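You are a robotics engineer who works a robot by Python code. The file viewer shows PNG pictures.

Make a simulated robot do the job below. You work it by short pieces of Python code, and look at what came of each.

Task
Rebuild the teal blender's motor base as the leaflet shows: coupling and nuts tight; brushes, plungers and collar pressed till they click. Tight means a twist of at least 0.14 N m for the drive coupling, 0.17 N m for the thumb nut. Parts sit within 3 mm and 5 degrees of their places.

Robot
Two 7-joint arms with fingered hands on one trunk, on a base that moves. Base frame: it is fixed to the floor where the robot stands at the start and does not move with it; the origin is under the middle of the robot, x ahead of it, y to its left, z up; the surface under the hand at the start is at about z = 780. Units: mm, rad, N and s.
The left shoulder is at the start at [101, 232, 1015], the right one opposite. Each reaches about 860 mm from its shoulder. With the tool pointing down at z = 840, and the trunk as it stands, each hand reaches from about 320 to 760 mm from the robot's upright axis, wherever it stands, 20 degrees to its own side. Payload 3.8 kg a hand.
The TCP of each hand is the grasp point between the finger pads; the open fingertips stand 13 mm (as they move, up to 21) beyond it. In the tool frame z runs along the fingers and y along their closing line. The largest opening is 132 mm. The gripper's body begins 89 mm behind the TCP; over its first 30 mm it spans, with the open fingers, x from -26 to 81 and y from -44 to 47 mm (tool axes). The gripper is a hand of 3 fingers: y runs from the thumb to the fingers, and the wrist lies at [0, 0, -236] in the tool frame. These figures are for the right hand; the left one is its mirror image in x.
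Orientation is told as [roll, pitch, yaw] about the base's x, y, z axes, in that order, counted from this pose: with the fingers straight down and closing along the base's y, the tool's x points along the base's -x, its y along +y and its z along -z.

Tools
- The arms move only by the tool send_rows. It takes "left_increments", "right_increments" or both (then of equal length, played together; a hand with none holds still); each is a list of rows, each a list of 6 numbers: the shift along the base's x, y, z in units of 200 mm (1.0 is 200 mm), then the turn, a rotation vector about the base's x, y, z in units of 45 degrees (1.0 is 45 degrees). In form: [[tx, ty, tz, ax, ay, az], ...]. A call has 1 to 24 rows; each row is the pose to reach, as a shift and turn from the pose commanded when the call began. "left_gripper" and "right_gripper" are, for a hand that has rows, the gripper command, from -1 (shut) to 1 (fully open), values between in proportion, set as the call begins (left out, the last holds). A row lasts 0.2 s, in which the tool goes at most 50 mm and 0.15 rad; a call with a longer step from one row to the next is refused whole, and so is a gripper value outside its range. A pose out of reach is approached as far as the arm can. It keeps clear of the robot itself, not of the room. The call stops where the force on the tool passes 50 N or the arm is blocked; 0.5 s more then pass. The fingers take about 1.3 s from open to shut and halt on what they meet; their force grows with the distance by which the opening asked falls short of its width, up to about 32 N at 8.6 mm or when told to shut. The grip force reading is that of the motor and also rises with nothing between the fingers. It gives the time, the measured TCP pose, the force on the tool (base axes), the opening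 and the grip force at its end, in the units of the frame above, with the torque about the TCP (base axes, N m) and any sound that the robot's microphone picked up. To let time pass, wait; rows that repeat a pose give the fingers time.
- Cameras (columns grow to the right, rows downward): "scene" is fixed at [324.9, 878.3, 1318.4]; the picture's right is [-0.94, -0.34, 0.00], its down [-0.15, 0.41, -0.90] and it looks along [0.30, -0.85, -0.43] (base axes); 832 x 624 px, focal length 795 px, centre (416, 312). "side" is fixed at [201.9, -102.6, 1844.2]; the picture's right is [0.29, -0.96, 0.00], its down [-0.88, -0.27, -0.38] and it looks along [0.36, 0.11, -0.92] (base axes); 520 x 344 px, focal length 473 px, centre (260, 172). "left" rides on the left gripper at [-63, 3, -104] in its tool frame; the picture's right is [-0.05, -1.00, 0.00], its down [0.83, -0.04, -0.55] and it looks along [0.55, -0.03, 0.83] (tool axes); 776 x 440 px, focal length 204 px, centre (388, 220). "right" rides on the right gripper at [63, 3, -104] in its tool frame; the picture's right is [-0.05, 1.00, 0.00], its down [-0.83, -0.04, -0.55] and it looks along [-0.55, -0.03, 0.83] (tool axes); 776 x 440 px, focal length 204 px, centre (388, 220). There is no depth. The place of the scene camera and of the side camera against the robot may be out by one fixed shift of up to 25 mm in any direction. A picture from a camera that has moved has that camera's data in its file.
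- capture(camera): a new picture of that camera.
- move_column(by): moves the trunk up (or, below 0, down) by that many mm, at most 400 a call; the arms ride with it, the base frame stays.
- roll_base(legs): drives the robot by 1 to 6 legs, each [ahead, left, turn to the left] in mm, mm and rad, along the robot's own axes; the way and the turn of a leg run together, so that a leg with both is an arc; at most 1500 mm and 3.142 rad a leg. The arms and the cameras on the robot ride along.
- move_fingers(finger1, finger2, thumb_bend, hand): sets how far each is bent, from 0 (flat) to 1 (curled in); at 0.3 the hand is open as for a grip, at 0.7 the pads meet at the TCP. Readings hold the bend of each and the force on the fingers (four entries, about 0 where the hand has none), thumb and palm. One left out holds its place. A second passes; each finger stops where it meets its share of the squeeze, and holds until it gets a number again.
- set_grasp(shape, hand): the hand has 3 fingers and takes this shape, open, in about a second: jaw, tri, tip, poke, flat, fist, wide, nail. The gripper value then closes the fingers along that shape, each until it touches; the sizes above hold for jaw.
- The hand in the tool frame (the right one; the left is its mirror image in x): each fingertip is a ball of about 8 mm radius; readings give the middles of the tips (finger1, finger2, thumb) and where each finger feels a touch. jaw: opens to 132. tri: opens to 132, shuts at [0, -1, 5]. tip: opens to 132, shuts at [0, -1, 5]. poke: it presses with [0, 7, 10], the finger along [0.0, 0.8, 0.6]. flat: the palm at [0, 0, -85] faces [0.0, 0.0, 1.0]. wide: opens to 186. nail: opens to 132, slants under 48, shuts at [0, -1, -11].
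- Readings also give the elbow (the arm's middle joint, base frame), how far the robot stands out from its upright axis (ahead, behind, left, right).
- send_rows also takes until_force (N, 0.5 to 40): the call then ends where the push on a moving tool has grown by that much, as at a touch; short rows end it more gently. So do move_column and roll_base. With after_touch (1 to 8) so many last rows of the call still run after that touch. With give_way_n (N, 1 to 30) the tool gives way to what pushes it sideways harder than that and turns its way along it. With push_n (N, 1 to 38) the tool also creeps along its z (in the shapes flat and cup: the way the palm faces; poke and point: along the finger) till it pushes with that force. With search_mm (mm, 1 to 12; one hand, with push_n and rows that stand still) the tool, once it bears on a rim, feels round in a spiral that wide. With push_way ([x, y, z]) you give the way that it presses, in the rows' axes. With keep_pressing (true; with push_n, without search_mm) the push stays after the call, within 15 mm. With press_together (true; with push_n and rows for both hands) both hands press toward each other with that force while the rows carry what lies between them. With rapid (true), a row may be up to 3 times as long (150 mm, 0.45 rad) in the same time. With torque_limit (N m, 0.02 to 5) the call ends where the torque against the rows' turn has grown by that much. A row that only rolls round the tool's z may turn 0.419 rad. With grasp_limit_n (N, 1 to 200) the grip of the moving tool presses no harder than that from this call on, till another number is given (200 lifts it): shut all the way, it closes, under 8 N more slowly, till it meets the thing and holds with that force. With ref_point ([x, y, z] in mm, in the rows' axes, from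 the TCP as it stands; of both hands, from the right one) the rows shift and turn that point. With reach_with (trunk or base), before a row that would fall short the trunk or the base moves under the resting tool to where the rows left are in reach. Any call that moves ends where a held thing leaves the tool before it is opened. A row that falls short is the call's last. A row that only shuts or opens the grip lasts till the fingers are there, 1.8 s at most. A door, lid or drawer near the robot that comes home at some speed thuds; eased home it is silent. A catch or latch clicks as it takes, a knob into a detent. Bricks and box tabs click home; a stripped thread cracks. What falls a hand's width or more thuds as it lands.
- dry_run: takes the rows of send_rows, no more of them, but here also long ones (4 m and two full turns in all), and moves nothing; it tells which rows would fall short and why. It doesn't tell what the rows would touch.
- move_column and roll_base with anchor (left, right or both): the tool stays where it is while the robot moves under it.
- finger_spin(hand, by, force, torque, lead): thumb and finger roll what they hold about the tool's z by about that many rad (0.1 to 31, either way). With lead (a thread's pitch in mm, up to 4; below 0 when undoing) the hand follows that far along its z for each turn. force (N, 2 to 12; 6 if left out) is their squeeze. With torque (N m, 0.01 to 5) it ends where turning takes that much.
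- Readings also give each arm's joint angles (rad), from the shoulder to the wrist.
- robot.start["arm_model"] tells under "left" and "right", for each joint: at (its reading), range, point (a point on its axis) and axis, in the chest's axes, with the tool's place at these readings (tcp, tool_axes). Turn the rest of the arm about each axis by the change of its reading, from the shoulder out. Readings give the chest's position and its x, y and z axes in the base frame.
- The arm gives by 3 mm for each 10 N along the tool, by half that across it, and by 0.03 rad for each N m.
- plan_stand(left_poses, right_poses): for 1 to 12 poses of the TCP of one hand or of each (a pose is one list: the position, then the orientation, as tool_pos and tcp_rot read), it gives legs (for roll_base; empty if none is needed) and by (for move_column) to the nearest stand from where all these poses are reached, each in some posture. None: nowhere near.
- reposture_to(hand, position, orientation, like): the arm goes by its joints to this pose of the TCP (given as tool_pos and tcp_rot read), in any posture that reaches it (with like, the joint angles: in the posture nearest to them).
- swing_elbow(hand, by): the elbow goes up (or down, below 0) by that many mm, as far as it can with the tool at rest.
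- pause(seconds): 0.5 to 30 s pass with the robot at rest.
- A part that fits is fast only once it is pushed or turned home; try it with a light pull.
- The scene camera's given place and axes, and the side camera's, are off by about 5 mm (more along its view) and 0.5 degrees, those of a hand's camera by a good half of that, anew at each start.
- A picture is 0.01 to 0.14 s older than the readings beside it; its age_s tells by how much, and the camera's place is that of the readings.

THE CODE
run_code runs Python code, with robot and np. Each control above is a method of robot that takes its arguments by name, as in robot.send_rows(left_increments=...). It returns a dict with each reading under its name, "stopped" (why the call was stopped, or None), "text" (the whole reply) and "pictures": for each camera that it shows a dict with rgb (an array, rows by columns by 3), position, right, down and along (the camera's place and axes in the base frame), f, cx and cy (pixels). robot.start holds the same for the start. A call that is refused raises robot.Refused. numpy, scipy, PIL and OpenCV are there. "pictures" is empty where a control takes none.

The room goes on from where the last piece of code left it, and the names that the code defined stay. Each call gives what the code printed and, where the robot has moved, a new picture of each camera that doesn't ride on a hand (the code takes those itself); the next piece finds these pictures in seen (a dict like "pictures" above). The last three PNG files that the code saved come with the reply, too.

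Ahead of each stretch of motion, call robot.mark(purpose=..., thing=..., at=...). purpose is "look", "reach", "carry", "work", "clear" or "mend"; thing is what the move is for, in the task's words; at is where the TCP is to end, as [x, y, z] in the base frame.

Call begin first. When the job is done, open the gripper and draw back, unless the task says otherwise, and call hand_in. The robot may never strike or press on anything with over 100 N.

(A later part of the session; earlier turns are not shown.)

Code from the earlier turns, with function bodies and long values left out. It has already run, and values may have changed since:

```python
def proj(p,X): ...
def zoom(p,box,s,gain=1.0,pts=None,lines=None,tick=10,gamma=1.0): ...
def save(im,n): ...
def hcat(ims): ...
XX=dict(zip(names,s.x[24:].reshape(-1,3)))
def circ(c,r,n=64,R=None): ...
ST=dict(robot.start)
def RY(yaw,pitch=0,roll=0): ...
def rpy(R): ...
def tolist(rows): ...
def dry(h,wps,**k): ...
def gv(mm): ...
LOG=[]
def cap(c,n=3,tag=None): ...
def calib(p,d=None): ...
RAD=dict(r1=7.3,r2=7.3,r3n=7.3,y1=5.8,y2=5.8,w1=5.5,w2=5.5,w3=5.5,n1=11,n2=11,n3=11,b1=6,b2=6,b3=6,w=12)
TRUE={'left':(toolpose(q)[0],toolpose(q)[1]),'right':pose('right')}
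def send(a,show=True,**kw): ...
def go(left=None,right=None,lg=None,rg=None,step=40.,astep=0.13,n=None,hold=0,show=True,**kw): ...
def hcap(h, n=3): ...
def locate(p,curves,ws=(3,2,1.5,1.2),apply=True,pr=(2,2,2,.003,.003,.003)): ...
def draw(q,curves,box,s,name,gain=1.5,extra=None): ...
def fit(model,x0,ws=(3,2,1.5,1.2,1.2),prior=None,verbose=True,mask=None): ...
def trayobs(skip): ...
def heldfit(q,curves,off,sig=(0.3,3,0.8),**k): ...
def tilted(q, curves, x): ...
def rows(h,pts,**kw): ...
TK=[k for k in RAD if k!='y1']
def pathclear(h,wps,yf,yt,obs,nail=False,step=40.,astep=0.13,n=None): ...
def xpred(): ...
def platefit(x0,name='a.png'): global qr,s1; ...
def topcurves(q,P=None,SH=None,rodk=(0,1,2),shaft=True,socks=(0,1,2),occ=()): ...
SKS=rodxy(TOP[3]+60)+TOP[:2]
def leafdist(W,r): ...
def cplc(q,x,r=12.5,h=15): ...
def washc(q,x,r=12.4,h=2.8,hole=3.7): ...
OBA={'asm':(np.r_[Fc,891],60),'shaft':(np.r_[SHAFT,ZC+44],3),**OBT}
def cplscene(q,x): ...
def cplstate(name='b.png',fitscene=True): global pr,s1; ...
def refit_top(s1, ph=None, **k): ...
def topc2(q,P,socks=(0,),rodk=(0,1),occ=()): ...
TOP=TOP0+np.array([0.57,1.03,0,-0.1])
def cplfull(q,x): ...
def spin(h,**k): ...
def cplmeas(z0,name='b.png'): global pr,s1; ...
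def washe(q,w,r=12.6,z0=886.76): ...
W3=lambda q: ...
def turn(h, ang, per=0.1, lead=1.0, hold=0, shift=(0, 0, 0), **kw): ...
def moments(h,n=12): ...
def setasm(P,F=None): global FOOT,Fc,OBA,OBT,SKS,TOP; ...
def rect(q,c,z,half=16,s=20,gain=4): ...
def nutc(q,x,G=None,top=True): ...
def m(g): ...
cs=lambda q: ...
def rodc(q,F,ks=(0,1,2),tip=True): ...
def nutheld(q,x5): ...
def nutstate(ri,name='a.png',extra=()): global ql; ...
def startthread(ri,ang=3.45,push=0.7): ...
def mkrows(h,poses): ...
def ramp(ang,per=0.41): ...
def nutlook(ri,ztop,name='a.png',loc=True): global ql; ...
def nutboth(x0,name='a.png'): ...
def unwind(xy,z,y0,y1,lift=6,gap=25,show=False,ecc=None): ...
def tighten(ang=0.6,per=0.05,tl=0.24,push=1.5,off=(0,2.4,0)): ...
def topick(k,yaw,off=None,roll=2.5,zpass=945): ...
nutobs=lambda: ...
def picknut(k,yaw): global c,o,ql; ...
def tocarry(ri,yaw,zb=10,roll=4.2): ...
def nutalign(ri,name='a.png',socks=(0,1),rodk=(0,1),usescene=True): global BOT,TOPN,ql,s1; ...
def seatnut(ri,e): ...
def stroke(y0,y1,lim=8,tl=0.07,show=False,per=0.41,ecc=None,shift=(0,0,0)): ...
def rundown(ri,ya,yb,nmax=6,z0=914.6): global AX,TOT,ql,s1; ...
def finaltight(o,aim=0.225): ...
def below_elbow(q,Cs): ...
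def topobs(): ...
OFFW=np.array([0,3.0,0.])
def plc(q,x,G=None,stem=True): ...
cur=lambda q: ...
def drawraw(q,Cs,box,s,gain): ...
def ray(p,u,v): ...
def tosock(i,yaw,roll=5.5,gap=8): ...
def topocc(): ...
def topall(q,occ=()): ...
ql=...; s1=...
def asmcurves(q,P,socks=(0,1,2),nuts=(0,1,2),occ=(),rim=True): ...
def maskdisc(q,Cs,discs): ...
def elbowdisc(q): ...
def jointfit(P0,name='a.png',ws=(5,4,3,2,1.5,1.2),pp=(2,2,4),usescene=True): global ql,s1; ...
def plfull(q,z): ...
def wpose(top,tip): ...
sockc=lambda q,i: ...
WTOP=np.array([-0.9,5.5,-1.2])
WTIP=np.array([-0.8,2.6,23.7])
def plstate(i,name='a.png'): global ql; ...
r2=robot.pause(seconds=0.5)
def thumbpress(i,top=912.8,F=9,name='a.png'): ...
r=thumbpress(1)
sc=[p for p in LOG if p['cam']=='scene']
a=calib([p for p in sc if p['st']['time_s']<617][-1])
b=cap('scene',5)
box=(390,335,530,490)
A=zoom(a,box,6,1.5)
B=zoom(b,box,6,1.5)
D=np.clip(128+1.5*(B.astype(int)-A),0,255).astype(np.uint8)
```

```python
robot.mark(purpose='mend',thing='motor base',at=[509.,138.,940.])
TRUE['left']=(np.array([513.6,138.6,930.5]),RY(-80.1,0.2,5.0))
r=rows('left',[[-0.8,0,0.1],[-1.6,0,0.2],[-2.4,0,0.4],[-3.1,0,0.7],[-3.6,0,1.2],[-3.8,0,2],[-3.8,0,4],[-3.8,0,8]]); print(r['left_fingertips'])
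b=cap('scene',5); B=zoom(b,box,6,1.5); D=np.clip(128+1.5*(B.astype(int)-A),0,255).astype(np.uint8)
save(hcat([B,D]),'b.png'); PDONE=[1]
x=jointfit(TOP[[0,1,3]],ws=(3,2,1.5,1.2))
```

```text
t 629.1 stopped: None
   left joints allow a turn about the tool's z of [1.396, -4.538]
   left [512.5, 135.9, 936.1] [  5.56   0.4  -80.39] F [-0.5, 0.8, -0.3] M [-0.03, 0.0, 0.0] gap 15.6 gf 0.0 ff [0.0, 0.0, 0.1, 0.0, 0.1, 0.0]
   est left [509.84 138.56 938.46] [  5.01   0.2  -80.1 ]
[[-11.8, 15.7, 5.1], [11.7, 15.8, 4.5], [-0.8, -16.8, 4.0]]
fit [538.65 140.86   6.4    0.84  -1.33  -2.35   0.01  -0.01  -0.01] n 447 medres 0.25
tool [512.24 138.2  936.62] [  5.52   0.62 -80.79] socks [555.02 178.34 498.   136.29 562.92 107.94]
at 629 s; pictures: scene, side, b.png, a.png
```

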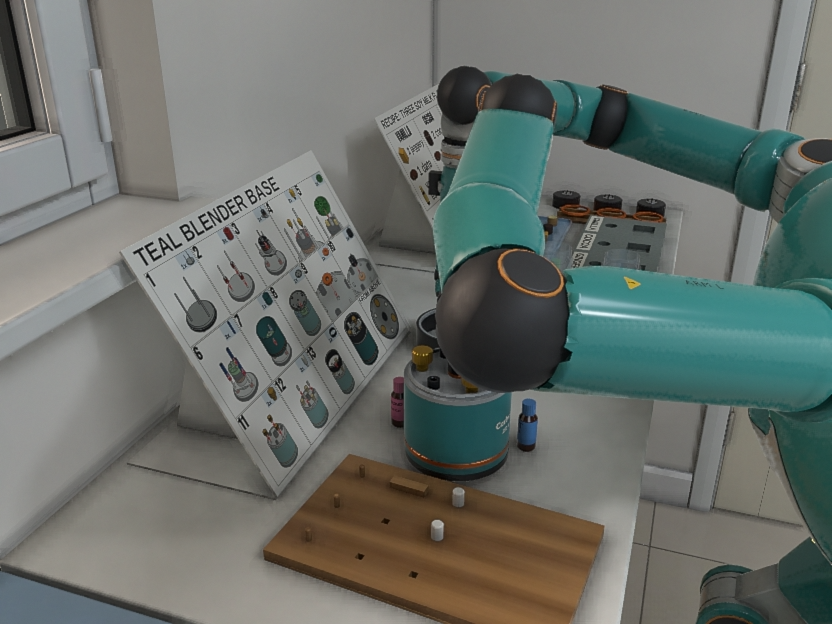

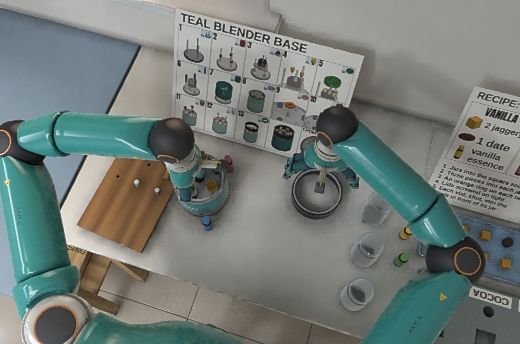

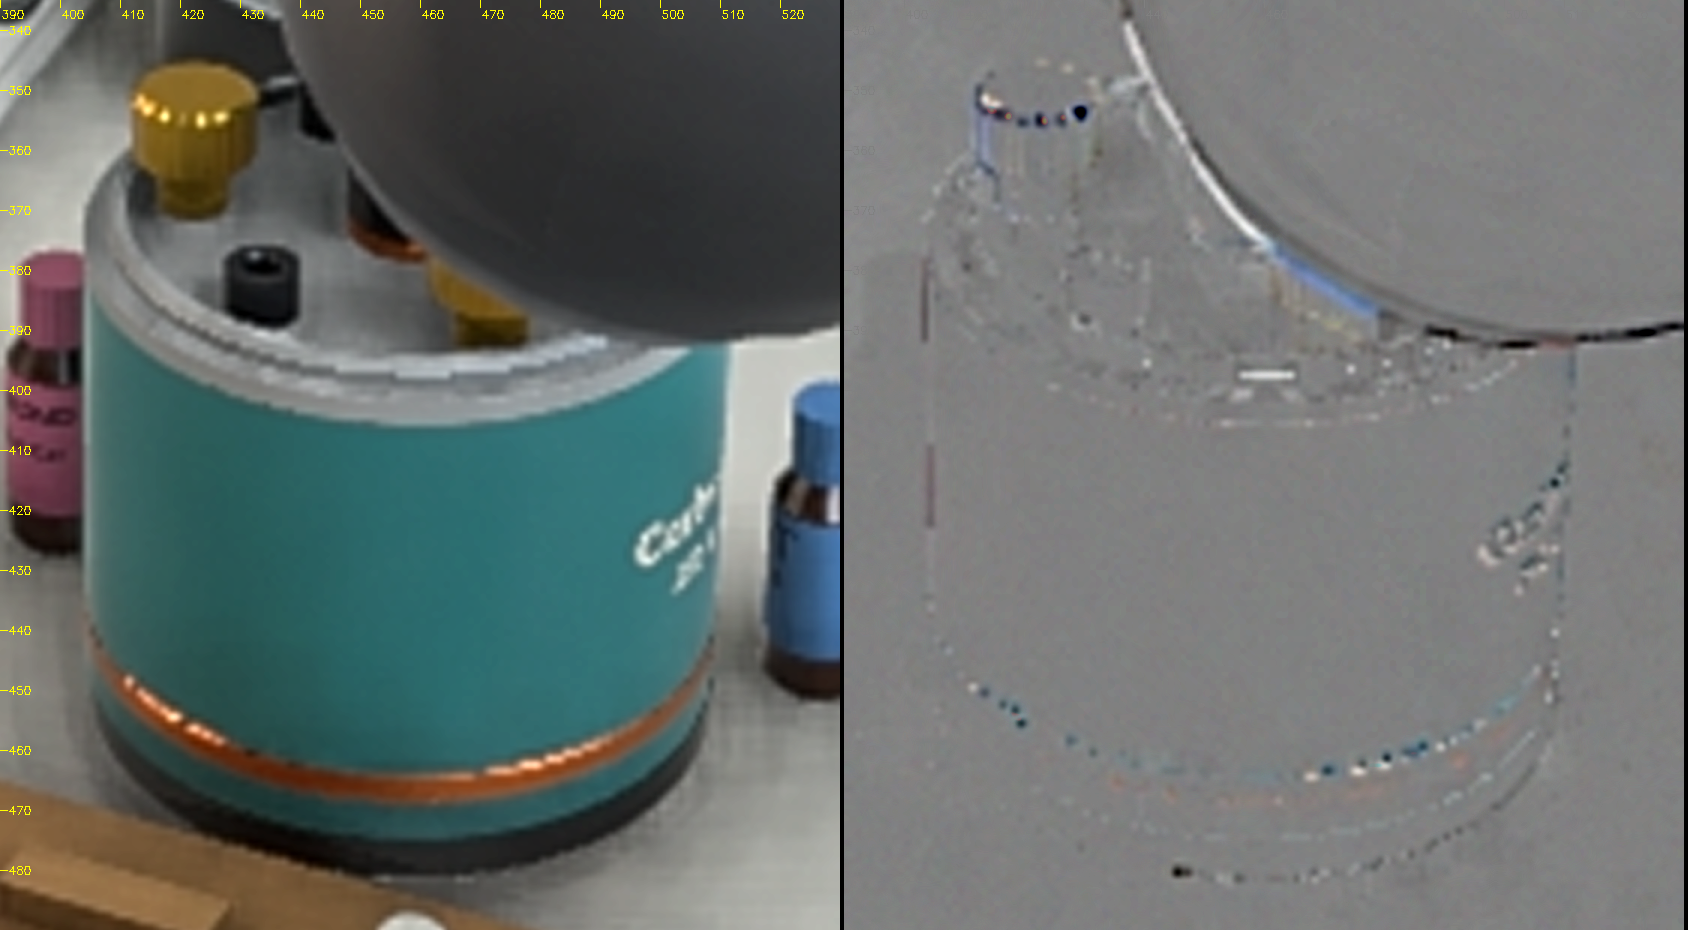

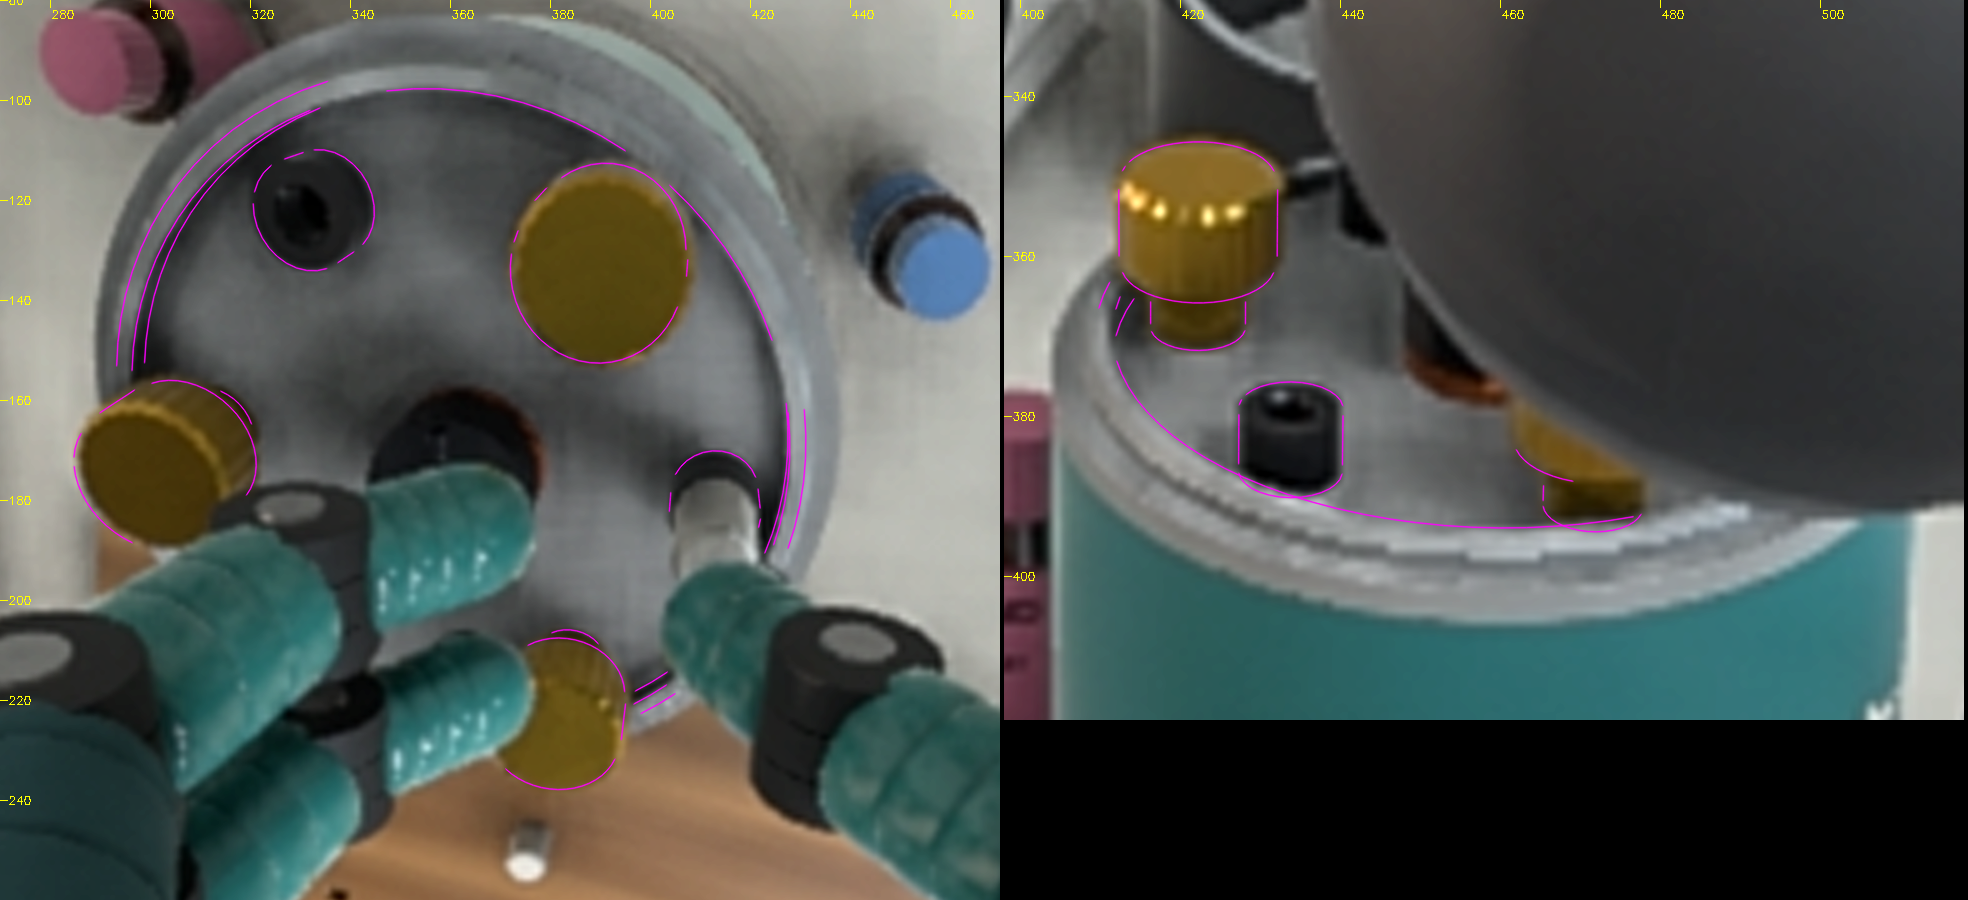

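```python
def plobs(): return {'pl%d'%j:(np.r_[SKS[j],913],6) for j in PDONE}
def gopl(k,yaw):
    global ql,s1
    W,tn,Rn=topick(k,yaw,off=OFFW,roll=4.0,zpass=950)
    if k=='w1':
        t1=TRUE['left'][0]; y1=np.degrees(rpy(TRUE['left'][1]))[2]; f=lambda s:RY(y1+(yaw-y1)*s,0,4.0)
        W=[(np.r_[t1[:2]*0.9+tn[:2]*0.1,945],f(0.15)),(np.r_[tn[:2]+[2,-6],945],f(0.8)),(np.r_[tn[:2],900],Rn),(tn+[0,0,25],Rn)]
    print(pathclear('left',W+[(tn,Rn)],22,22,{**OBA,**nutobs(),**plobs(),**{j:v for j,v in trayobs([]).items() if j!=k}},astep=0.145)); d=dry('left',W,astep=0.145)
    return W,tn,Rn,'every row' in d['text']
def downpl(k,tn,Rn):
    global ql,s1
    ql=hcap('left',4); t,R=TRUE['left']
    x=fit(lambda x:[(ql,C) for C in plc(ql,np.r_[x[:2],809],[6.05,16,3,25],False)],XX[k][:2],prior=(3,3),ws=(5,3,2,1.5,1.2)); print(x,XX[k])
    A=draw(ql,plc(ql,np.r_[x,809],stem=False),(345,155,435,230),10,None,1.4)
    if np.linalg.norm(x-XX[k][:2])>3.5: save(A,'a.png'); return None
    TRUE['left']=(t+np.r_[XX[k][:2]-x[:2],0],R)
    r=go(left=[(tn,Rn)],step=9,hold=1)
    ql=hcap('left',4); c,o=heldfit(ql,lambda q,x:plc(q,x,stem=False),OFFW,sig=(2,2,0.5))
    save(hcat([A,draw(ql,plc(ql,c,stem=False),(345,165,435,240),10,None,1.4)]),'a.png'); return o
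W,tn,Rn,ok=gopl('w2',-45)
if ok:
    robot.mark(purpose='reach',thing='plunger',at=[float(v) for v in tn])
    r=go(left=W,lg=26,astep=0.145)
    o=downpl('w2',tn,Rn)
```

```text
(9, {'pl1': (9.6, array([512., 140., 937.])), 'nut1': (19.1, array([512., 150., 941.])), 'cpl': (19.8, array([512., 140., 937.])), 'w1': (22.0, array([509., 297., 809.]))})
8 every row is in reach
left fingertips at the last pose, as now bent (base frame): [[529.0, 299.0, 831.0], [512.0, 316.0, 830.0], [497.0, 284.0, 829.0]]
t 631.1 stopped: None
   left joints allow a turn about the tool's z of [1.571, -4.363]
   left [508.5, 297.5, 834.5] [  3.84  -0.63 -44.46] F [-0.5, -0.6, -0.1] M [0.02, -0.01, -0.02] gap 25.5 gf 0.1 ff [0.0, 0.0, 0.1, 0.0, 0.0, 0.0]
   est left [508.95 296.99 834.07] [  3.94  -0.25 -44.78]
fit [510.46 298.71] n 42 medres 0.22
[510.46 298.71] [511.37 298.77 809.  ]
t 632.3 stopped: None
   left_touch [None, None, [1.2, -23.9, 13.6]]
   left joints allow a turn about the tool's z of [1.571, -4.189]
   left [507.8, 294.5, 809.3] [  4.01  -0.11 -44.52] F [-0.7, -0.2, 2.2] M [-0.01, 0.07, -0.02] gap 26.0 gf 0.0 ff [0.0, 0.1, 0.0, 0.1, 2.2, 0.1]
   est left [509.19 296.56 808.81] [  4.    -0.   -44.98]
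fit [-0.87  3.68 -0.86] n 42 medres 0.13
   in tool [-0.87  3.68 -0.86]
at 632 s; pictures: scene, side, a.png
```

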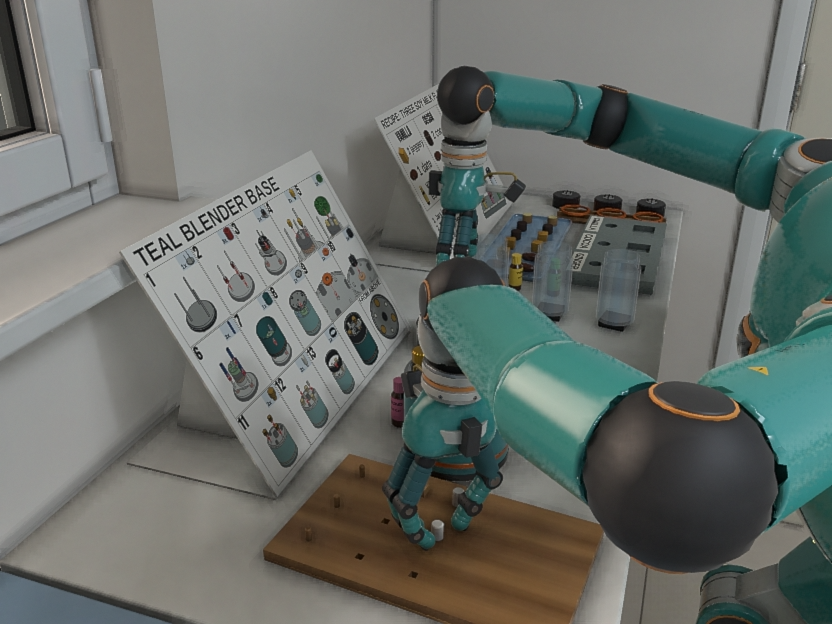

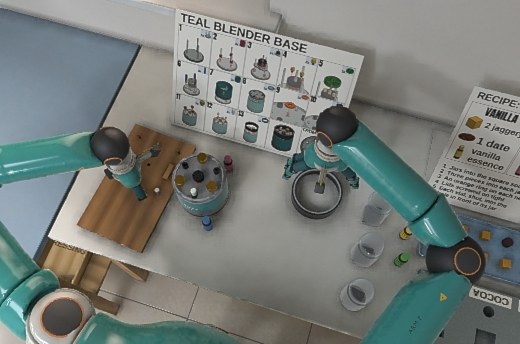

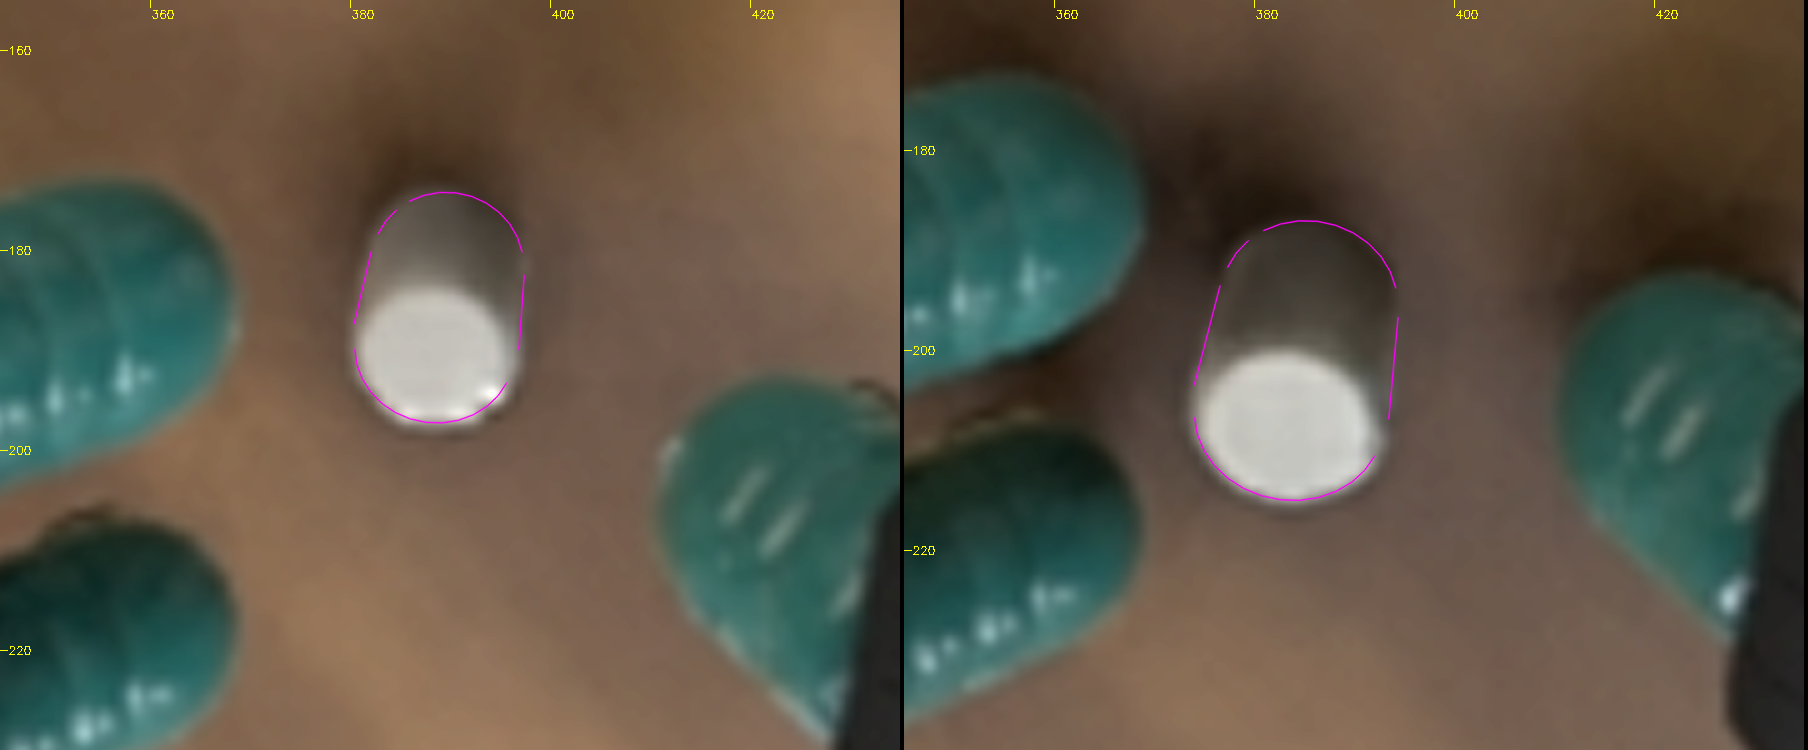

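```python
def grippl(k,o,i,dz=0.0):
    global ql,s1
    t,R=TRUE['left']; sh=R@np.array([o[0]*0.8,(o[1]-3.5)*0.7,0]); sh[2]=dz
    r=send({'left_increments':tolist([list(sh/200)+[0,0,0]]*5),'left_gripper':gv(1.0)},grasp_limit_n=5); print(r['left_fingertips'])
    ql=hcap('left',3); A=zoom(ql,(360,175,410,225),13,1.8)
    ff=r['left_finger forces']
    if ff[4]<1.2 or ff[0]+ff[1]<1.2: save(A,'a.png'); print('weak'); return False
    robot.mark(purpose='carry',thing='plunger',at=[float(SKS[i][0]),float(SKS[i][1]),925.])
    r=rows('left',[[0,0,1.5],[0,0,4],[0,0,8],[0,0,15],[0,0,26]]); print(r['left_fingertips'])
    ql=hcap('left',5); s1=cap('scene',5); t,R=TRUE['left']; u=proj(s1,t+R@WTOP)
    save(hcat([A,drawraw(ql,tilted(ql,plfull,wpose(t+R@WTOP,t+R@WTIP)),(360,175,410,225),13,1.8),zoom(s1,(u[0]-22,u[1]-12,u[0]+22,u[1]+38),13,1.6)]),'a.png')
    TK.remove(k); RAD.pop(k); return True
ok=grippl('w2',[-0.6,3.6],2,dz=1.1)
```

```text
t 633.8 stopped: None
   left_mean force [-0.17, -0.01, 0.2]
   left_touch [[-7.0, 5.8, 4.7], [5.7, 4.4, 4.7], [0.8, -1.5, 4.8]]
   right_mean force [-0.16, -0.19, -0.11]
   left joints allow a turn about the tool's z of [1.571, -4.189]
   left [509.8, 296.4, 809.7] [  4.01  -0.11 -44.52] F [-0.7, 0.0, 0.1] M [-0.01, 0.02, 0.0] gap 0.9 gf 4.7 ff [1.9, 1.7, 0.0, 0.0, 3.8, 0.0]
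   est left [509.58 296.27 809.91] [  4.    -0.01 -44.98]
[[-12.1, 9.3, 4.5], [11.9, 7.9, 5.3], [0.0, -9.1, 3.6]]
t 635.2 stopped: None
   left_touch [[-5.8, 6.3, 4.8], [6.5, 4.6, 4.7], [1.6, -2.3, 4.9]]
   left joints allow a turn about the tool's z of [1.571, -4.363]
   left [510.3, 295.8, 835.9] [  4.24  -0.06 -44.52] F [-1.0, 0.4, 0.8] M [0.0, -0.01, -0.02] gap 0.7 gf 5.1 ff [2.8, 2.2, 0.0, 0.1, 4.6, 0.1]
   est left [509.61 296.25 835.91] [  4.01  -0.01 -44.96]
[[-12.1, 9.3, 4.5], [11.9, 7.9, 5.3], [0.0, -9.1, 3.6]]
at 635 s; pictures: scene, side, a.png
```

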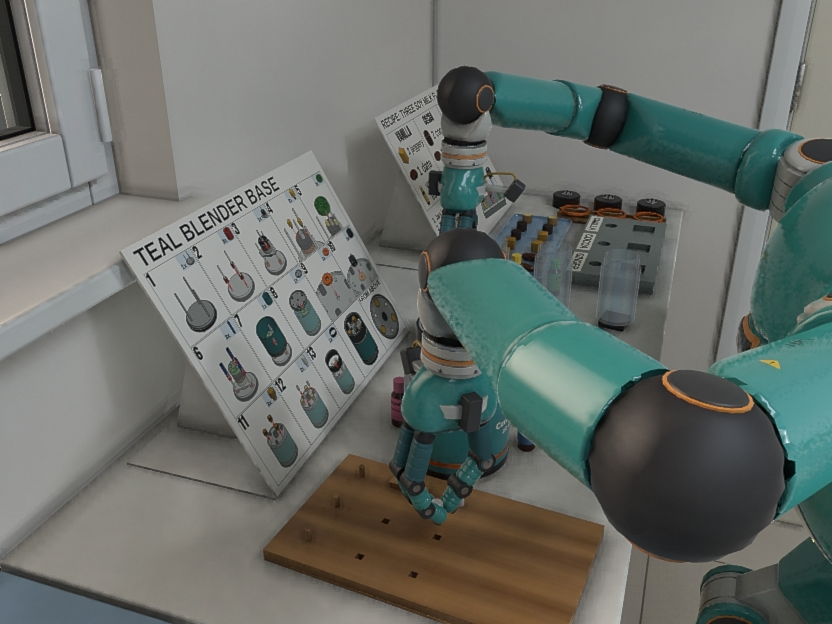

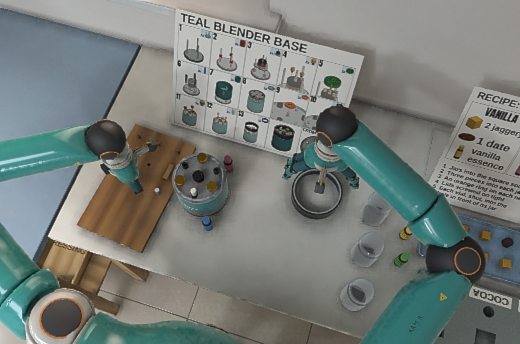

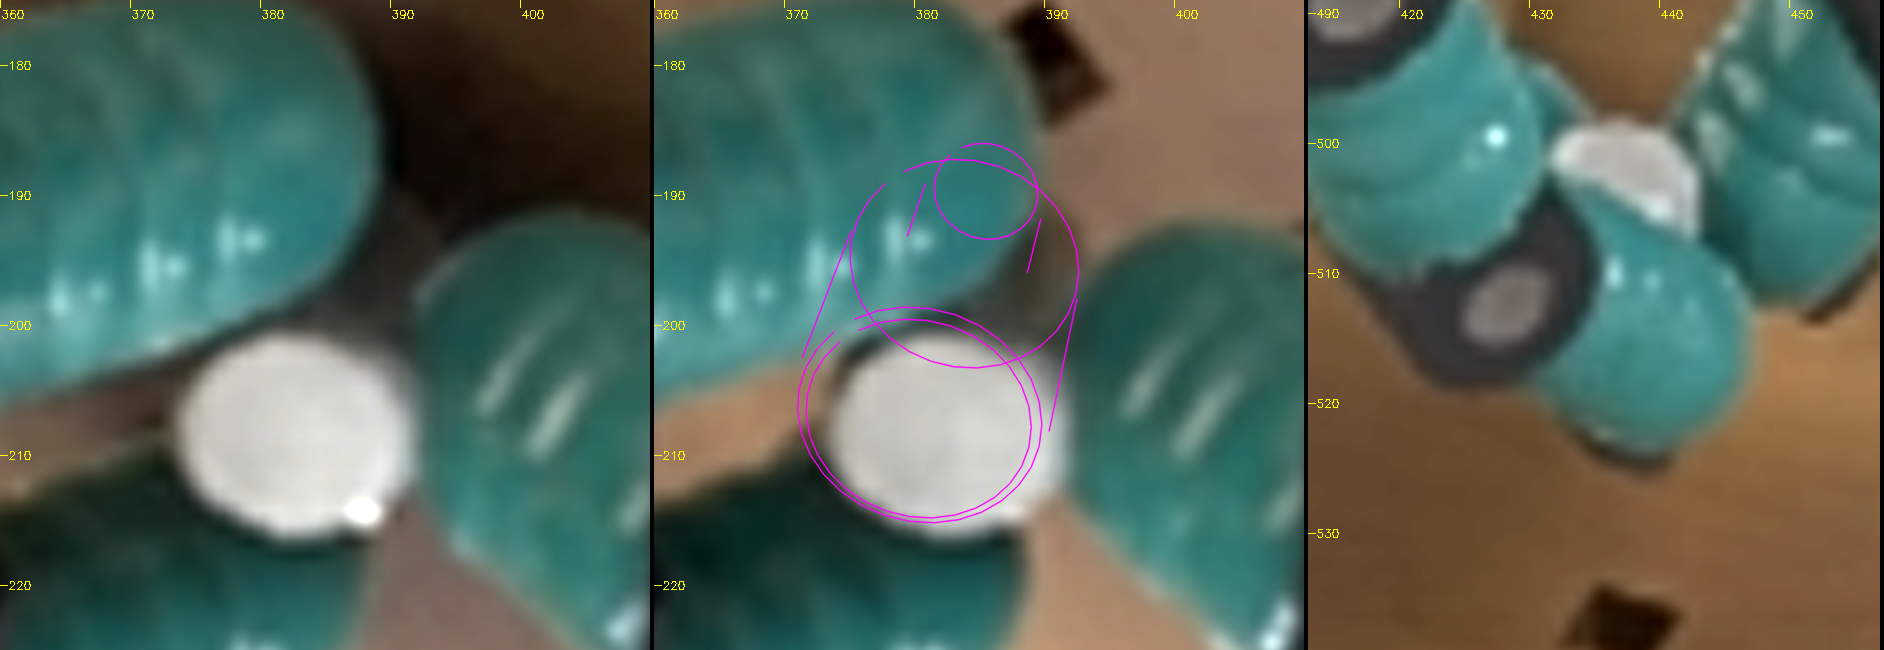

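```python
WTOP=np.array([0.1,4.3,-1.0]); WTIP=np.array([0.1,2.3,23.9])
W=tosock(2,36,roll=4.8); print(pathclear('left',W,10,9,{**OBA,**nutobs(),**plobs()},step=30)); d=dry('left',W,step=30)
if 'every row' in d['text']:
    r=go(left=W,step=30); print(r['left_fingertips'],r['left_joint angles'])
    x=jointfit(TOP[[0,1,3]],name='b.png',ws=(3,2,1.5,1.2),pp=(0.7,0.7,1))
    tip,e=plstate(2)
```

```text
(13, {'nut0': (12.6, array([566., 105., 928.])), 'nut2': (12.7, array([566., 105., 928.])), 'sock2': (18.3, array([566., 105., 928.])), 'cpl': (21.8, array([566., 105., 928.]))})
13 every row is in reach
left fingertips at the last pose, as now bent (base frame): [[569.0, 118.0, 924.0], [550.0, 103.0, 924.0], [570.0, 97.0, 924.0]]
t 638.2 stopped: None
   left_touch [[-6.3, 5.9, 4.9], [6.5, 4.9, 4.9], [1.3, -1.7, 3.8]]
   left joints allow a turn about the tool's z of [3.316, -2.793]
   left [565.1, 103.5, 927.9] [ 4.58 -0.29 36.33] F [0.0, -0.3, -0.2] M [0.02, 0.01, 0.02] gap 0.8 gf 4.7 ff [3.0, 2.4, 0.1, 0.1, 4.2, 0.0]
   est left [565.35 104.11 928.09] [ 4.71 -0.11 36.13]
[[-11.9, 7.8, 5.1], [12.1, 7.2, 4.8], [0.0, -9.1, 3.6]] [2.255, 0.998, -1.29, 1.717, -1.267, 1.763, 0.314]
fit [538.71 140.76   6.54  -0.69   2.36  -0.98  -0.01   0.01   0.  ] n 634 medres 0.22
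tool [564.18 105.8  927.57] [ 4.62  0.31 36.22] socks [554.99 178.28 498.08 136.1  563.06 107.9 ]
   locate shift [0.02 0.04 0.01] [-0.01  0.01  0.02] -> tool [564.2  105.81 927.6 ] [ 4.62  0.32 36.24]
tip [561.52 109.07 903.97] err [ 1.55 -1.17]
at 638 s; pictures: scene, side, b.png, a.png
```

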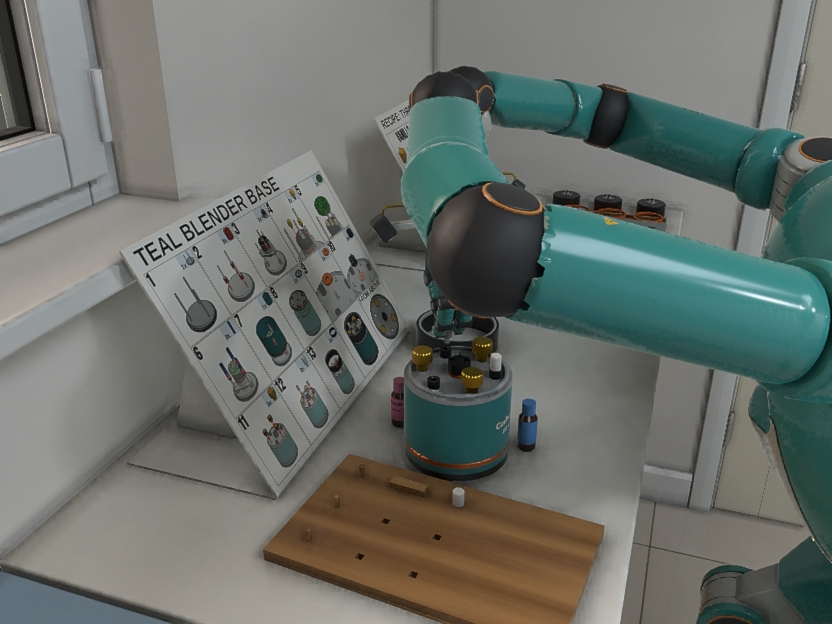

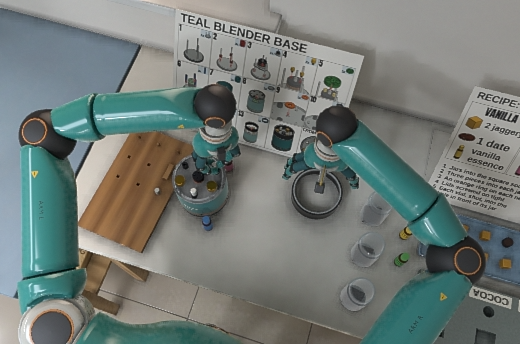

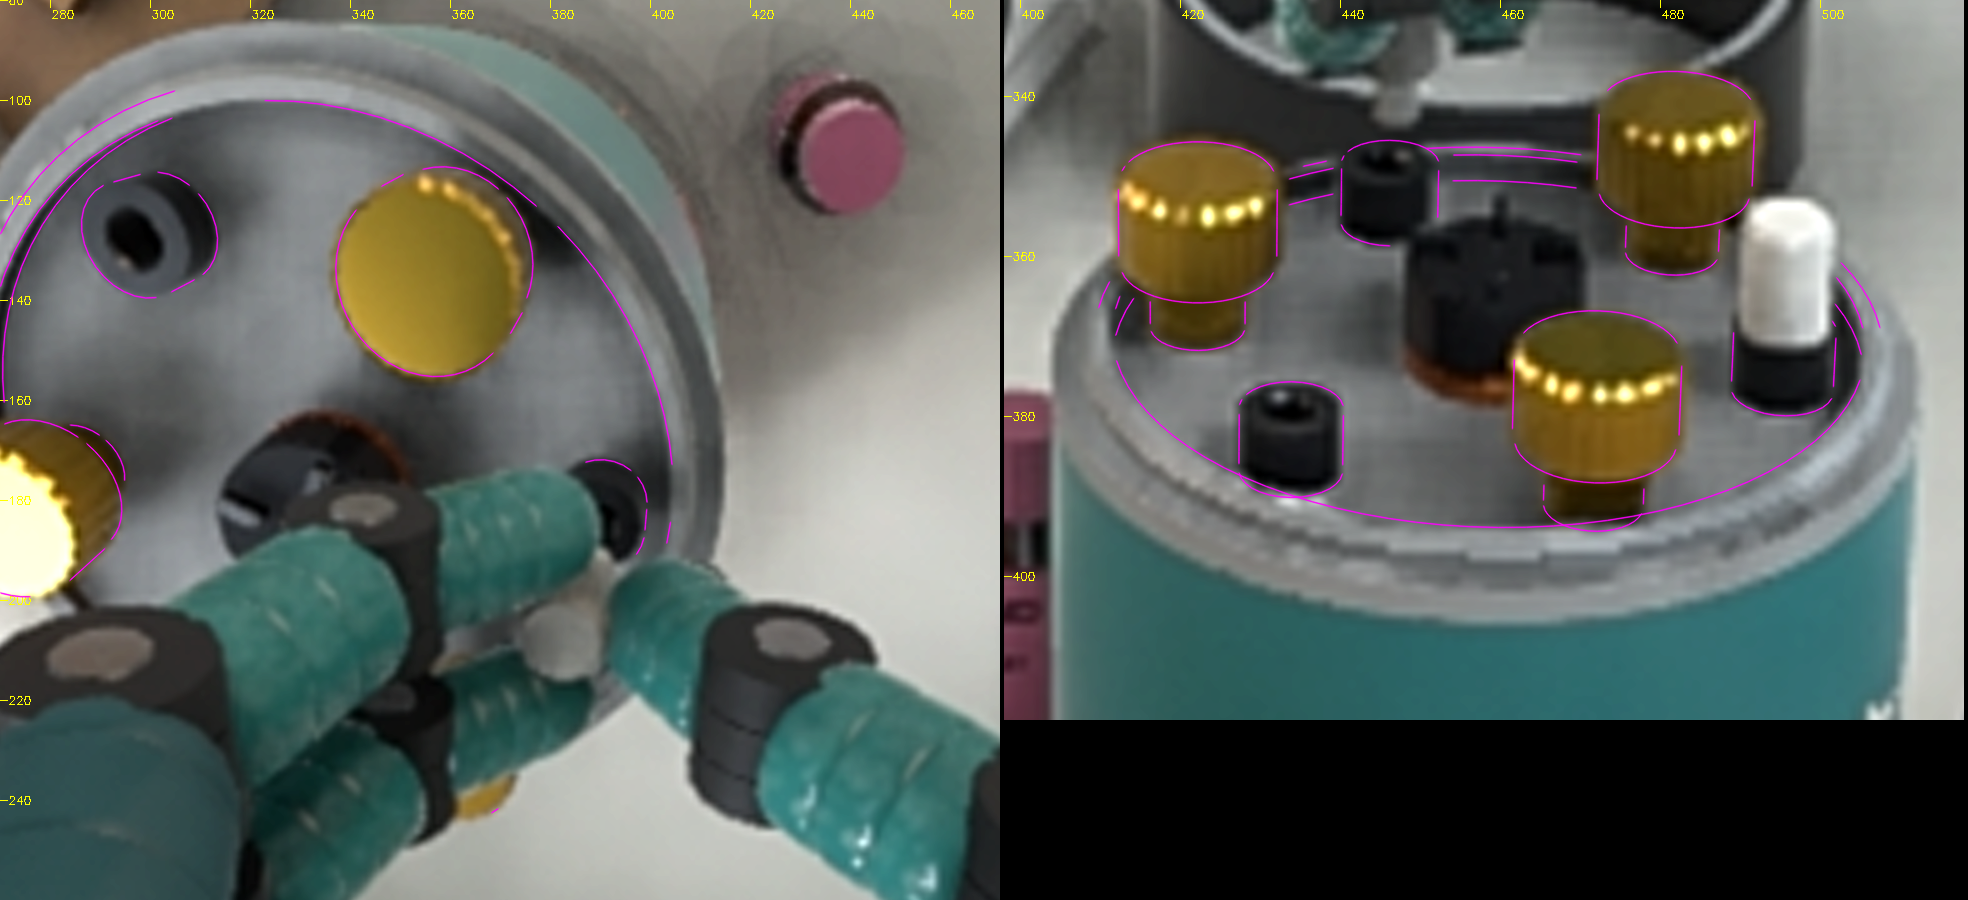

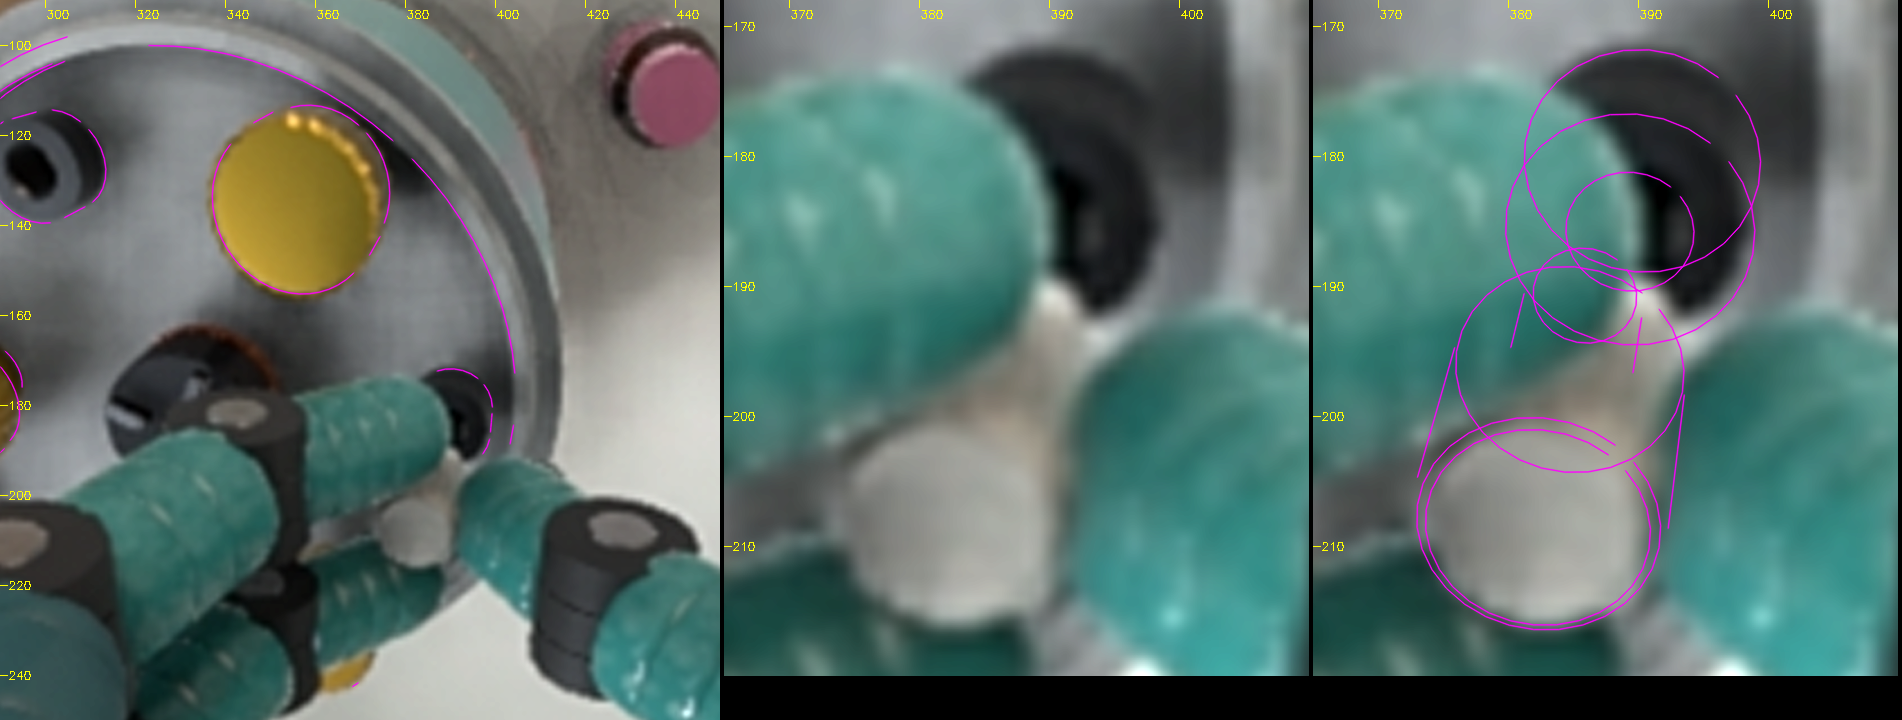

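```python
def sceneplunger(i,name='b.png'):
    global s1
    s1=cap('scene',5); t,R=TRUE['left']; x5=wpose(t+R@WTOP,t+R@WTIP); u=proj(s1,np.r_[SKS[i],900]); bx=(u[0]-14,u[1]-24,u[0]+14,u[1]+16)
    save(hcat([zoom(s1,bx,22,1.8),drawraw(s1,tilted(s1,plfull,x5)+sockc(s1,i),bx,22,1.8)]),name)
sceneplunger(2,'c.png')
g=tip[2]-896.6-2.2
r=rows('left',[[e[0]*0.5,e[1]*0.5,-g*0.4],[e[0]*0.85,e[1]*0.85,-g*0.85],[e[0]*0.85,e[1]*0.85,-g],[e[0]*0.85,e[1]*0.85,-g]])
tip,e=plstate(2); sceneplunger(2)
```

```text
t 639.0 stopped: None
   left_touch [[-5.9, 6.3, 4.6], [5.8, 5.6, 4.8], [0.9, -2.2, 3.3]]
   left joints allow a turn about the tool's z of [3.316, -2.793]
   left [565.7, 100.5, 923.6] [ 4.53 -0.23 36.27] F [0.3, -0.6, -0.3] M [0.0, 0.04, -0.02] gap 0.8 gf 5.0 ff [3.1, 2.5, 0.1, 0.1, 4.2, 0.1]
   est left [565.51 104.78 922.44] [ 4.62  0.32 36.24]
   locate shift [ 0.69 -1.2   0.02] [-0.   -0.01  0.01] -> tool [566.22 103.56 922.47] [ 4.61  0.31 36.25]
tip [563.55 106.82 898.84] err [-0.48  1.08]
at 639 s; pictures: scene, side, c.png, a.png, b.png
```

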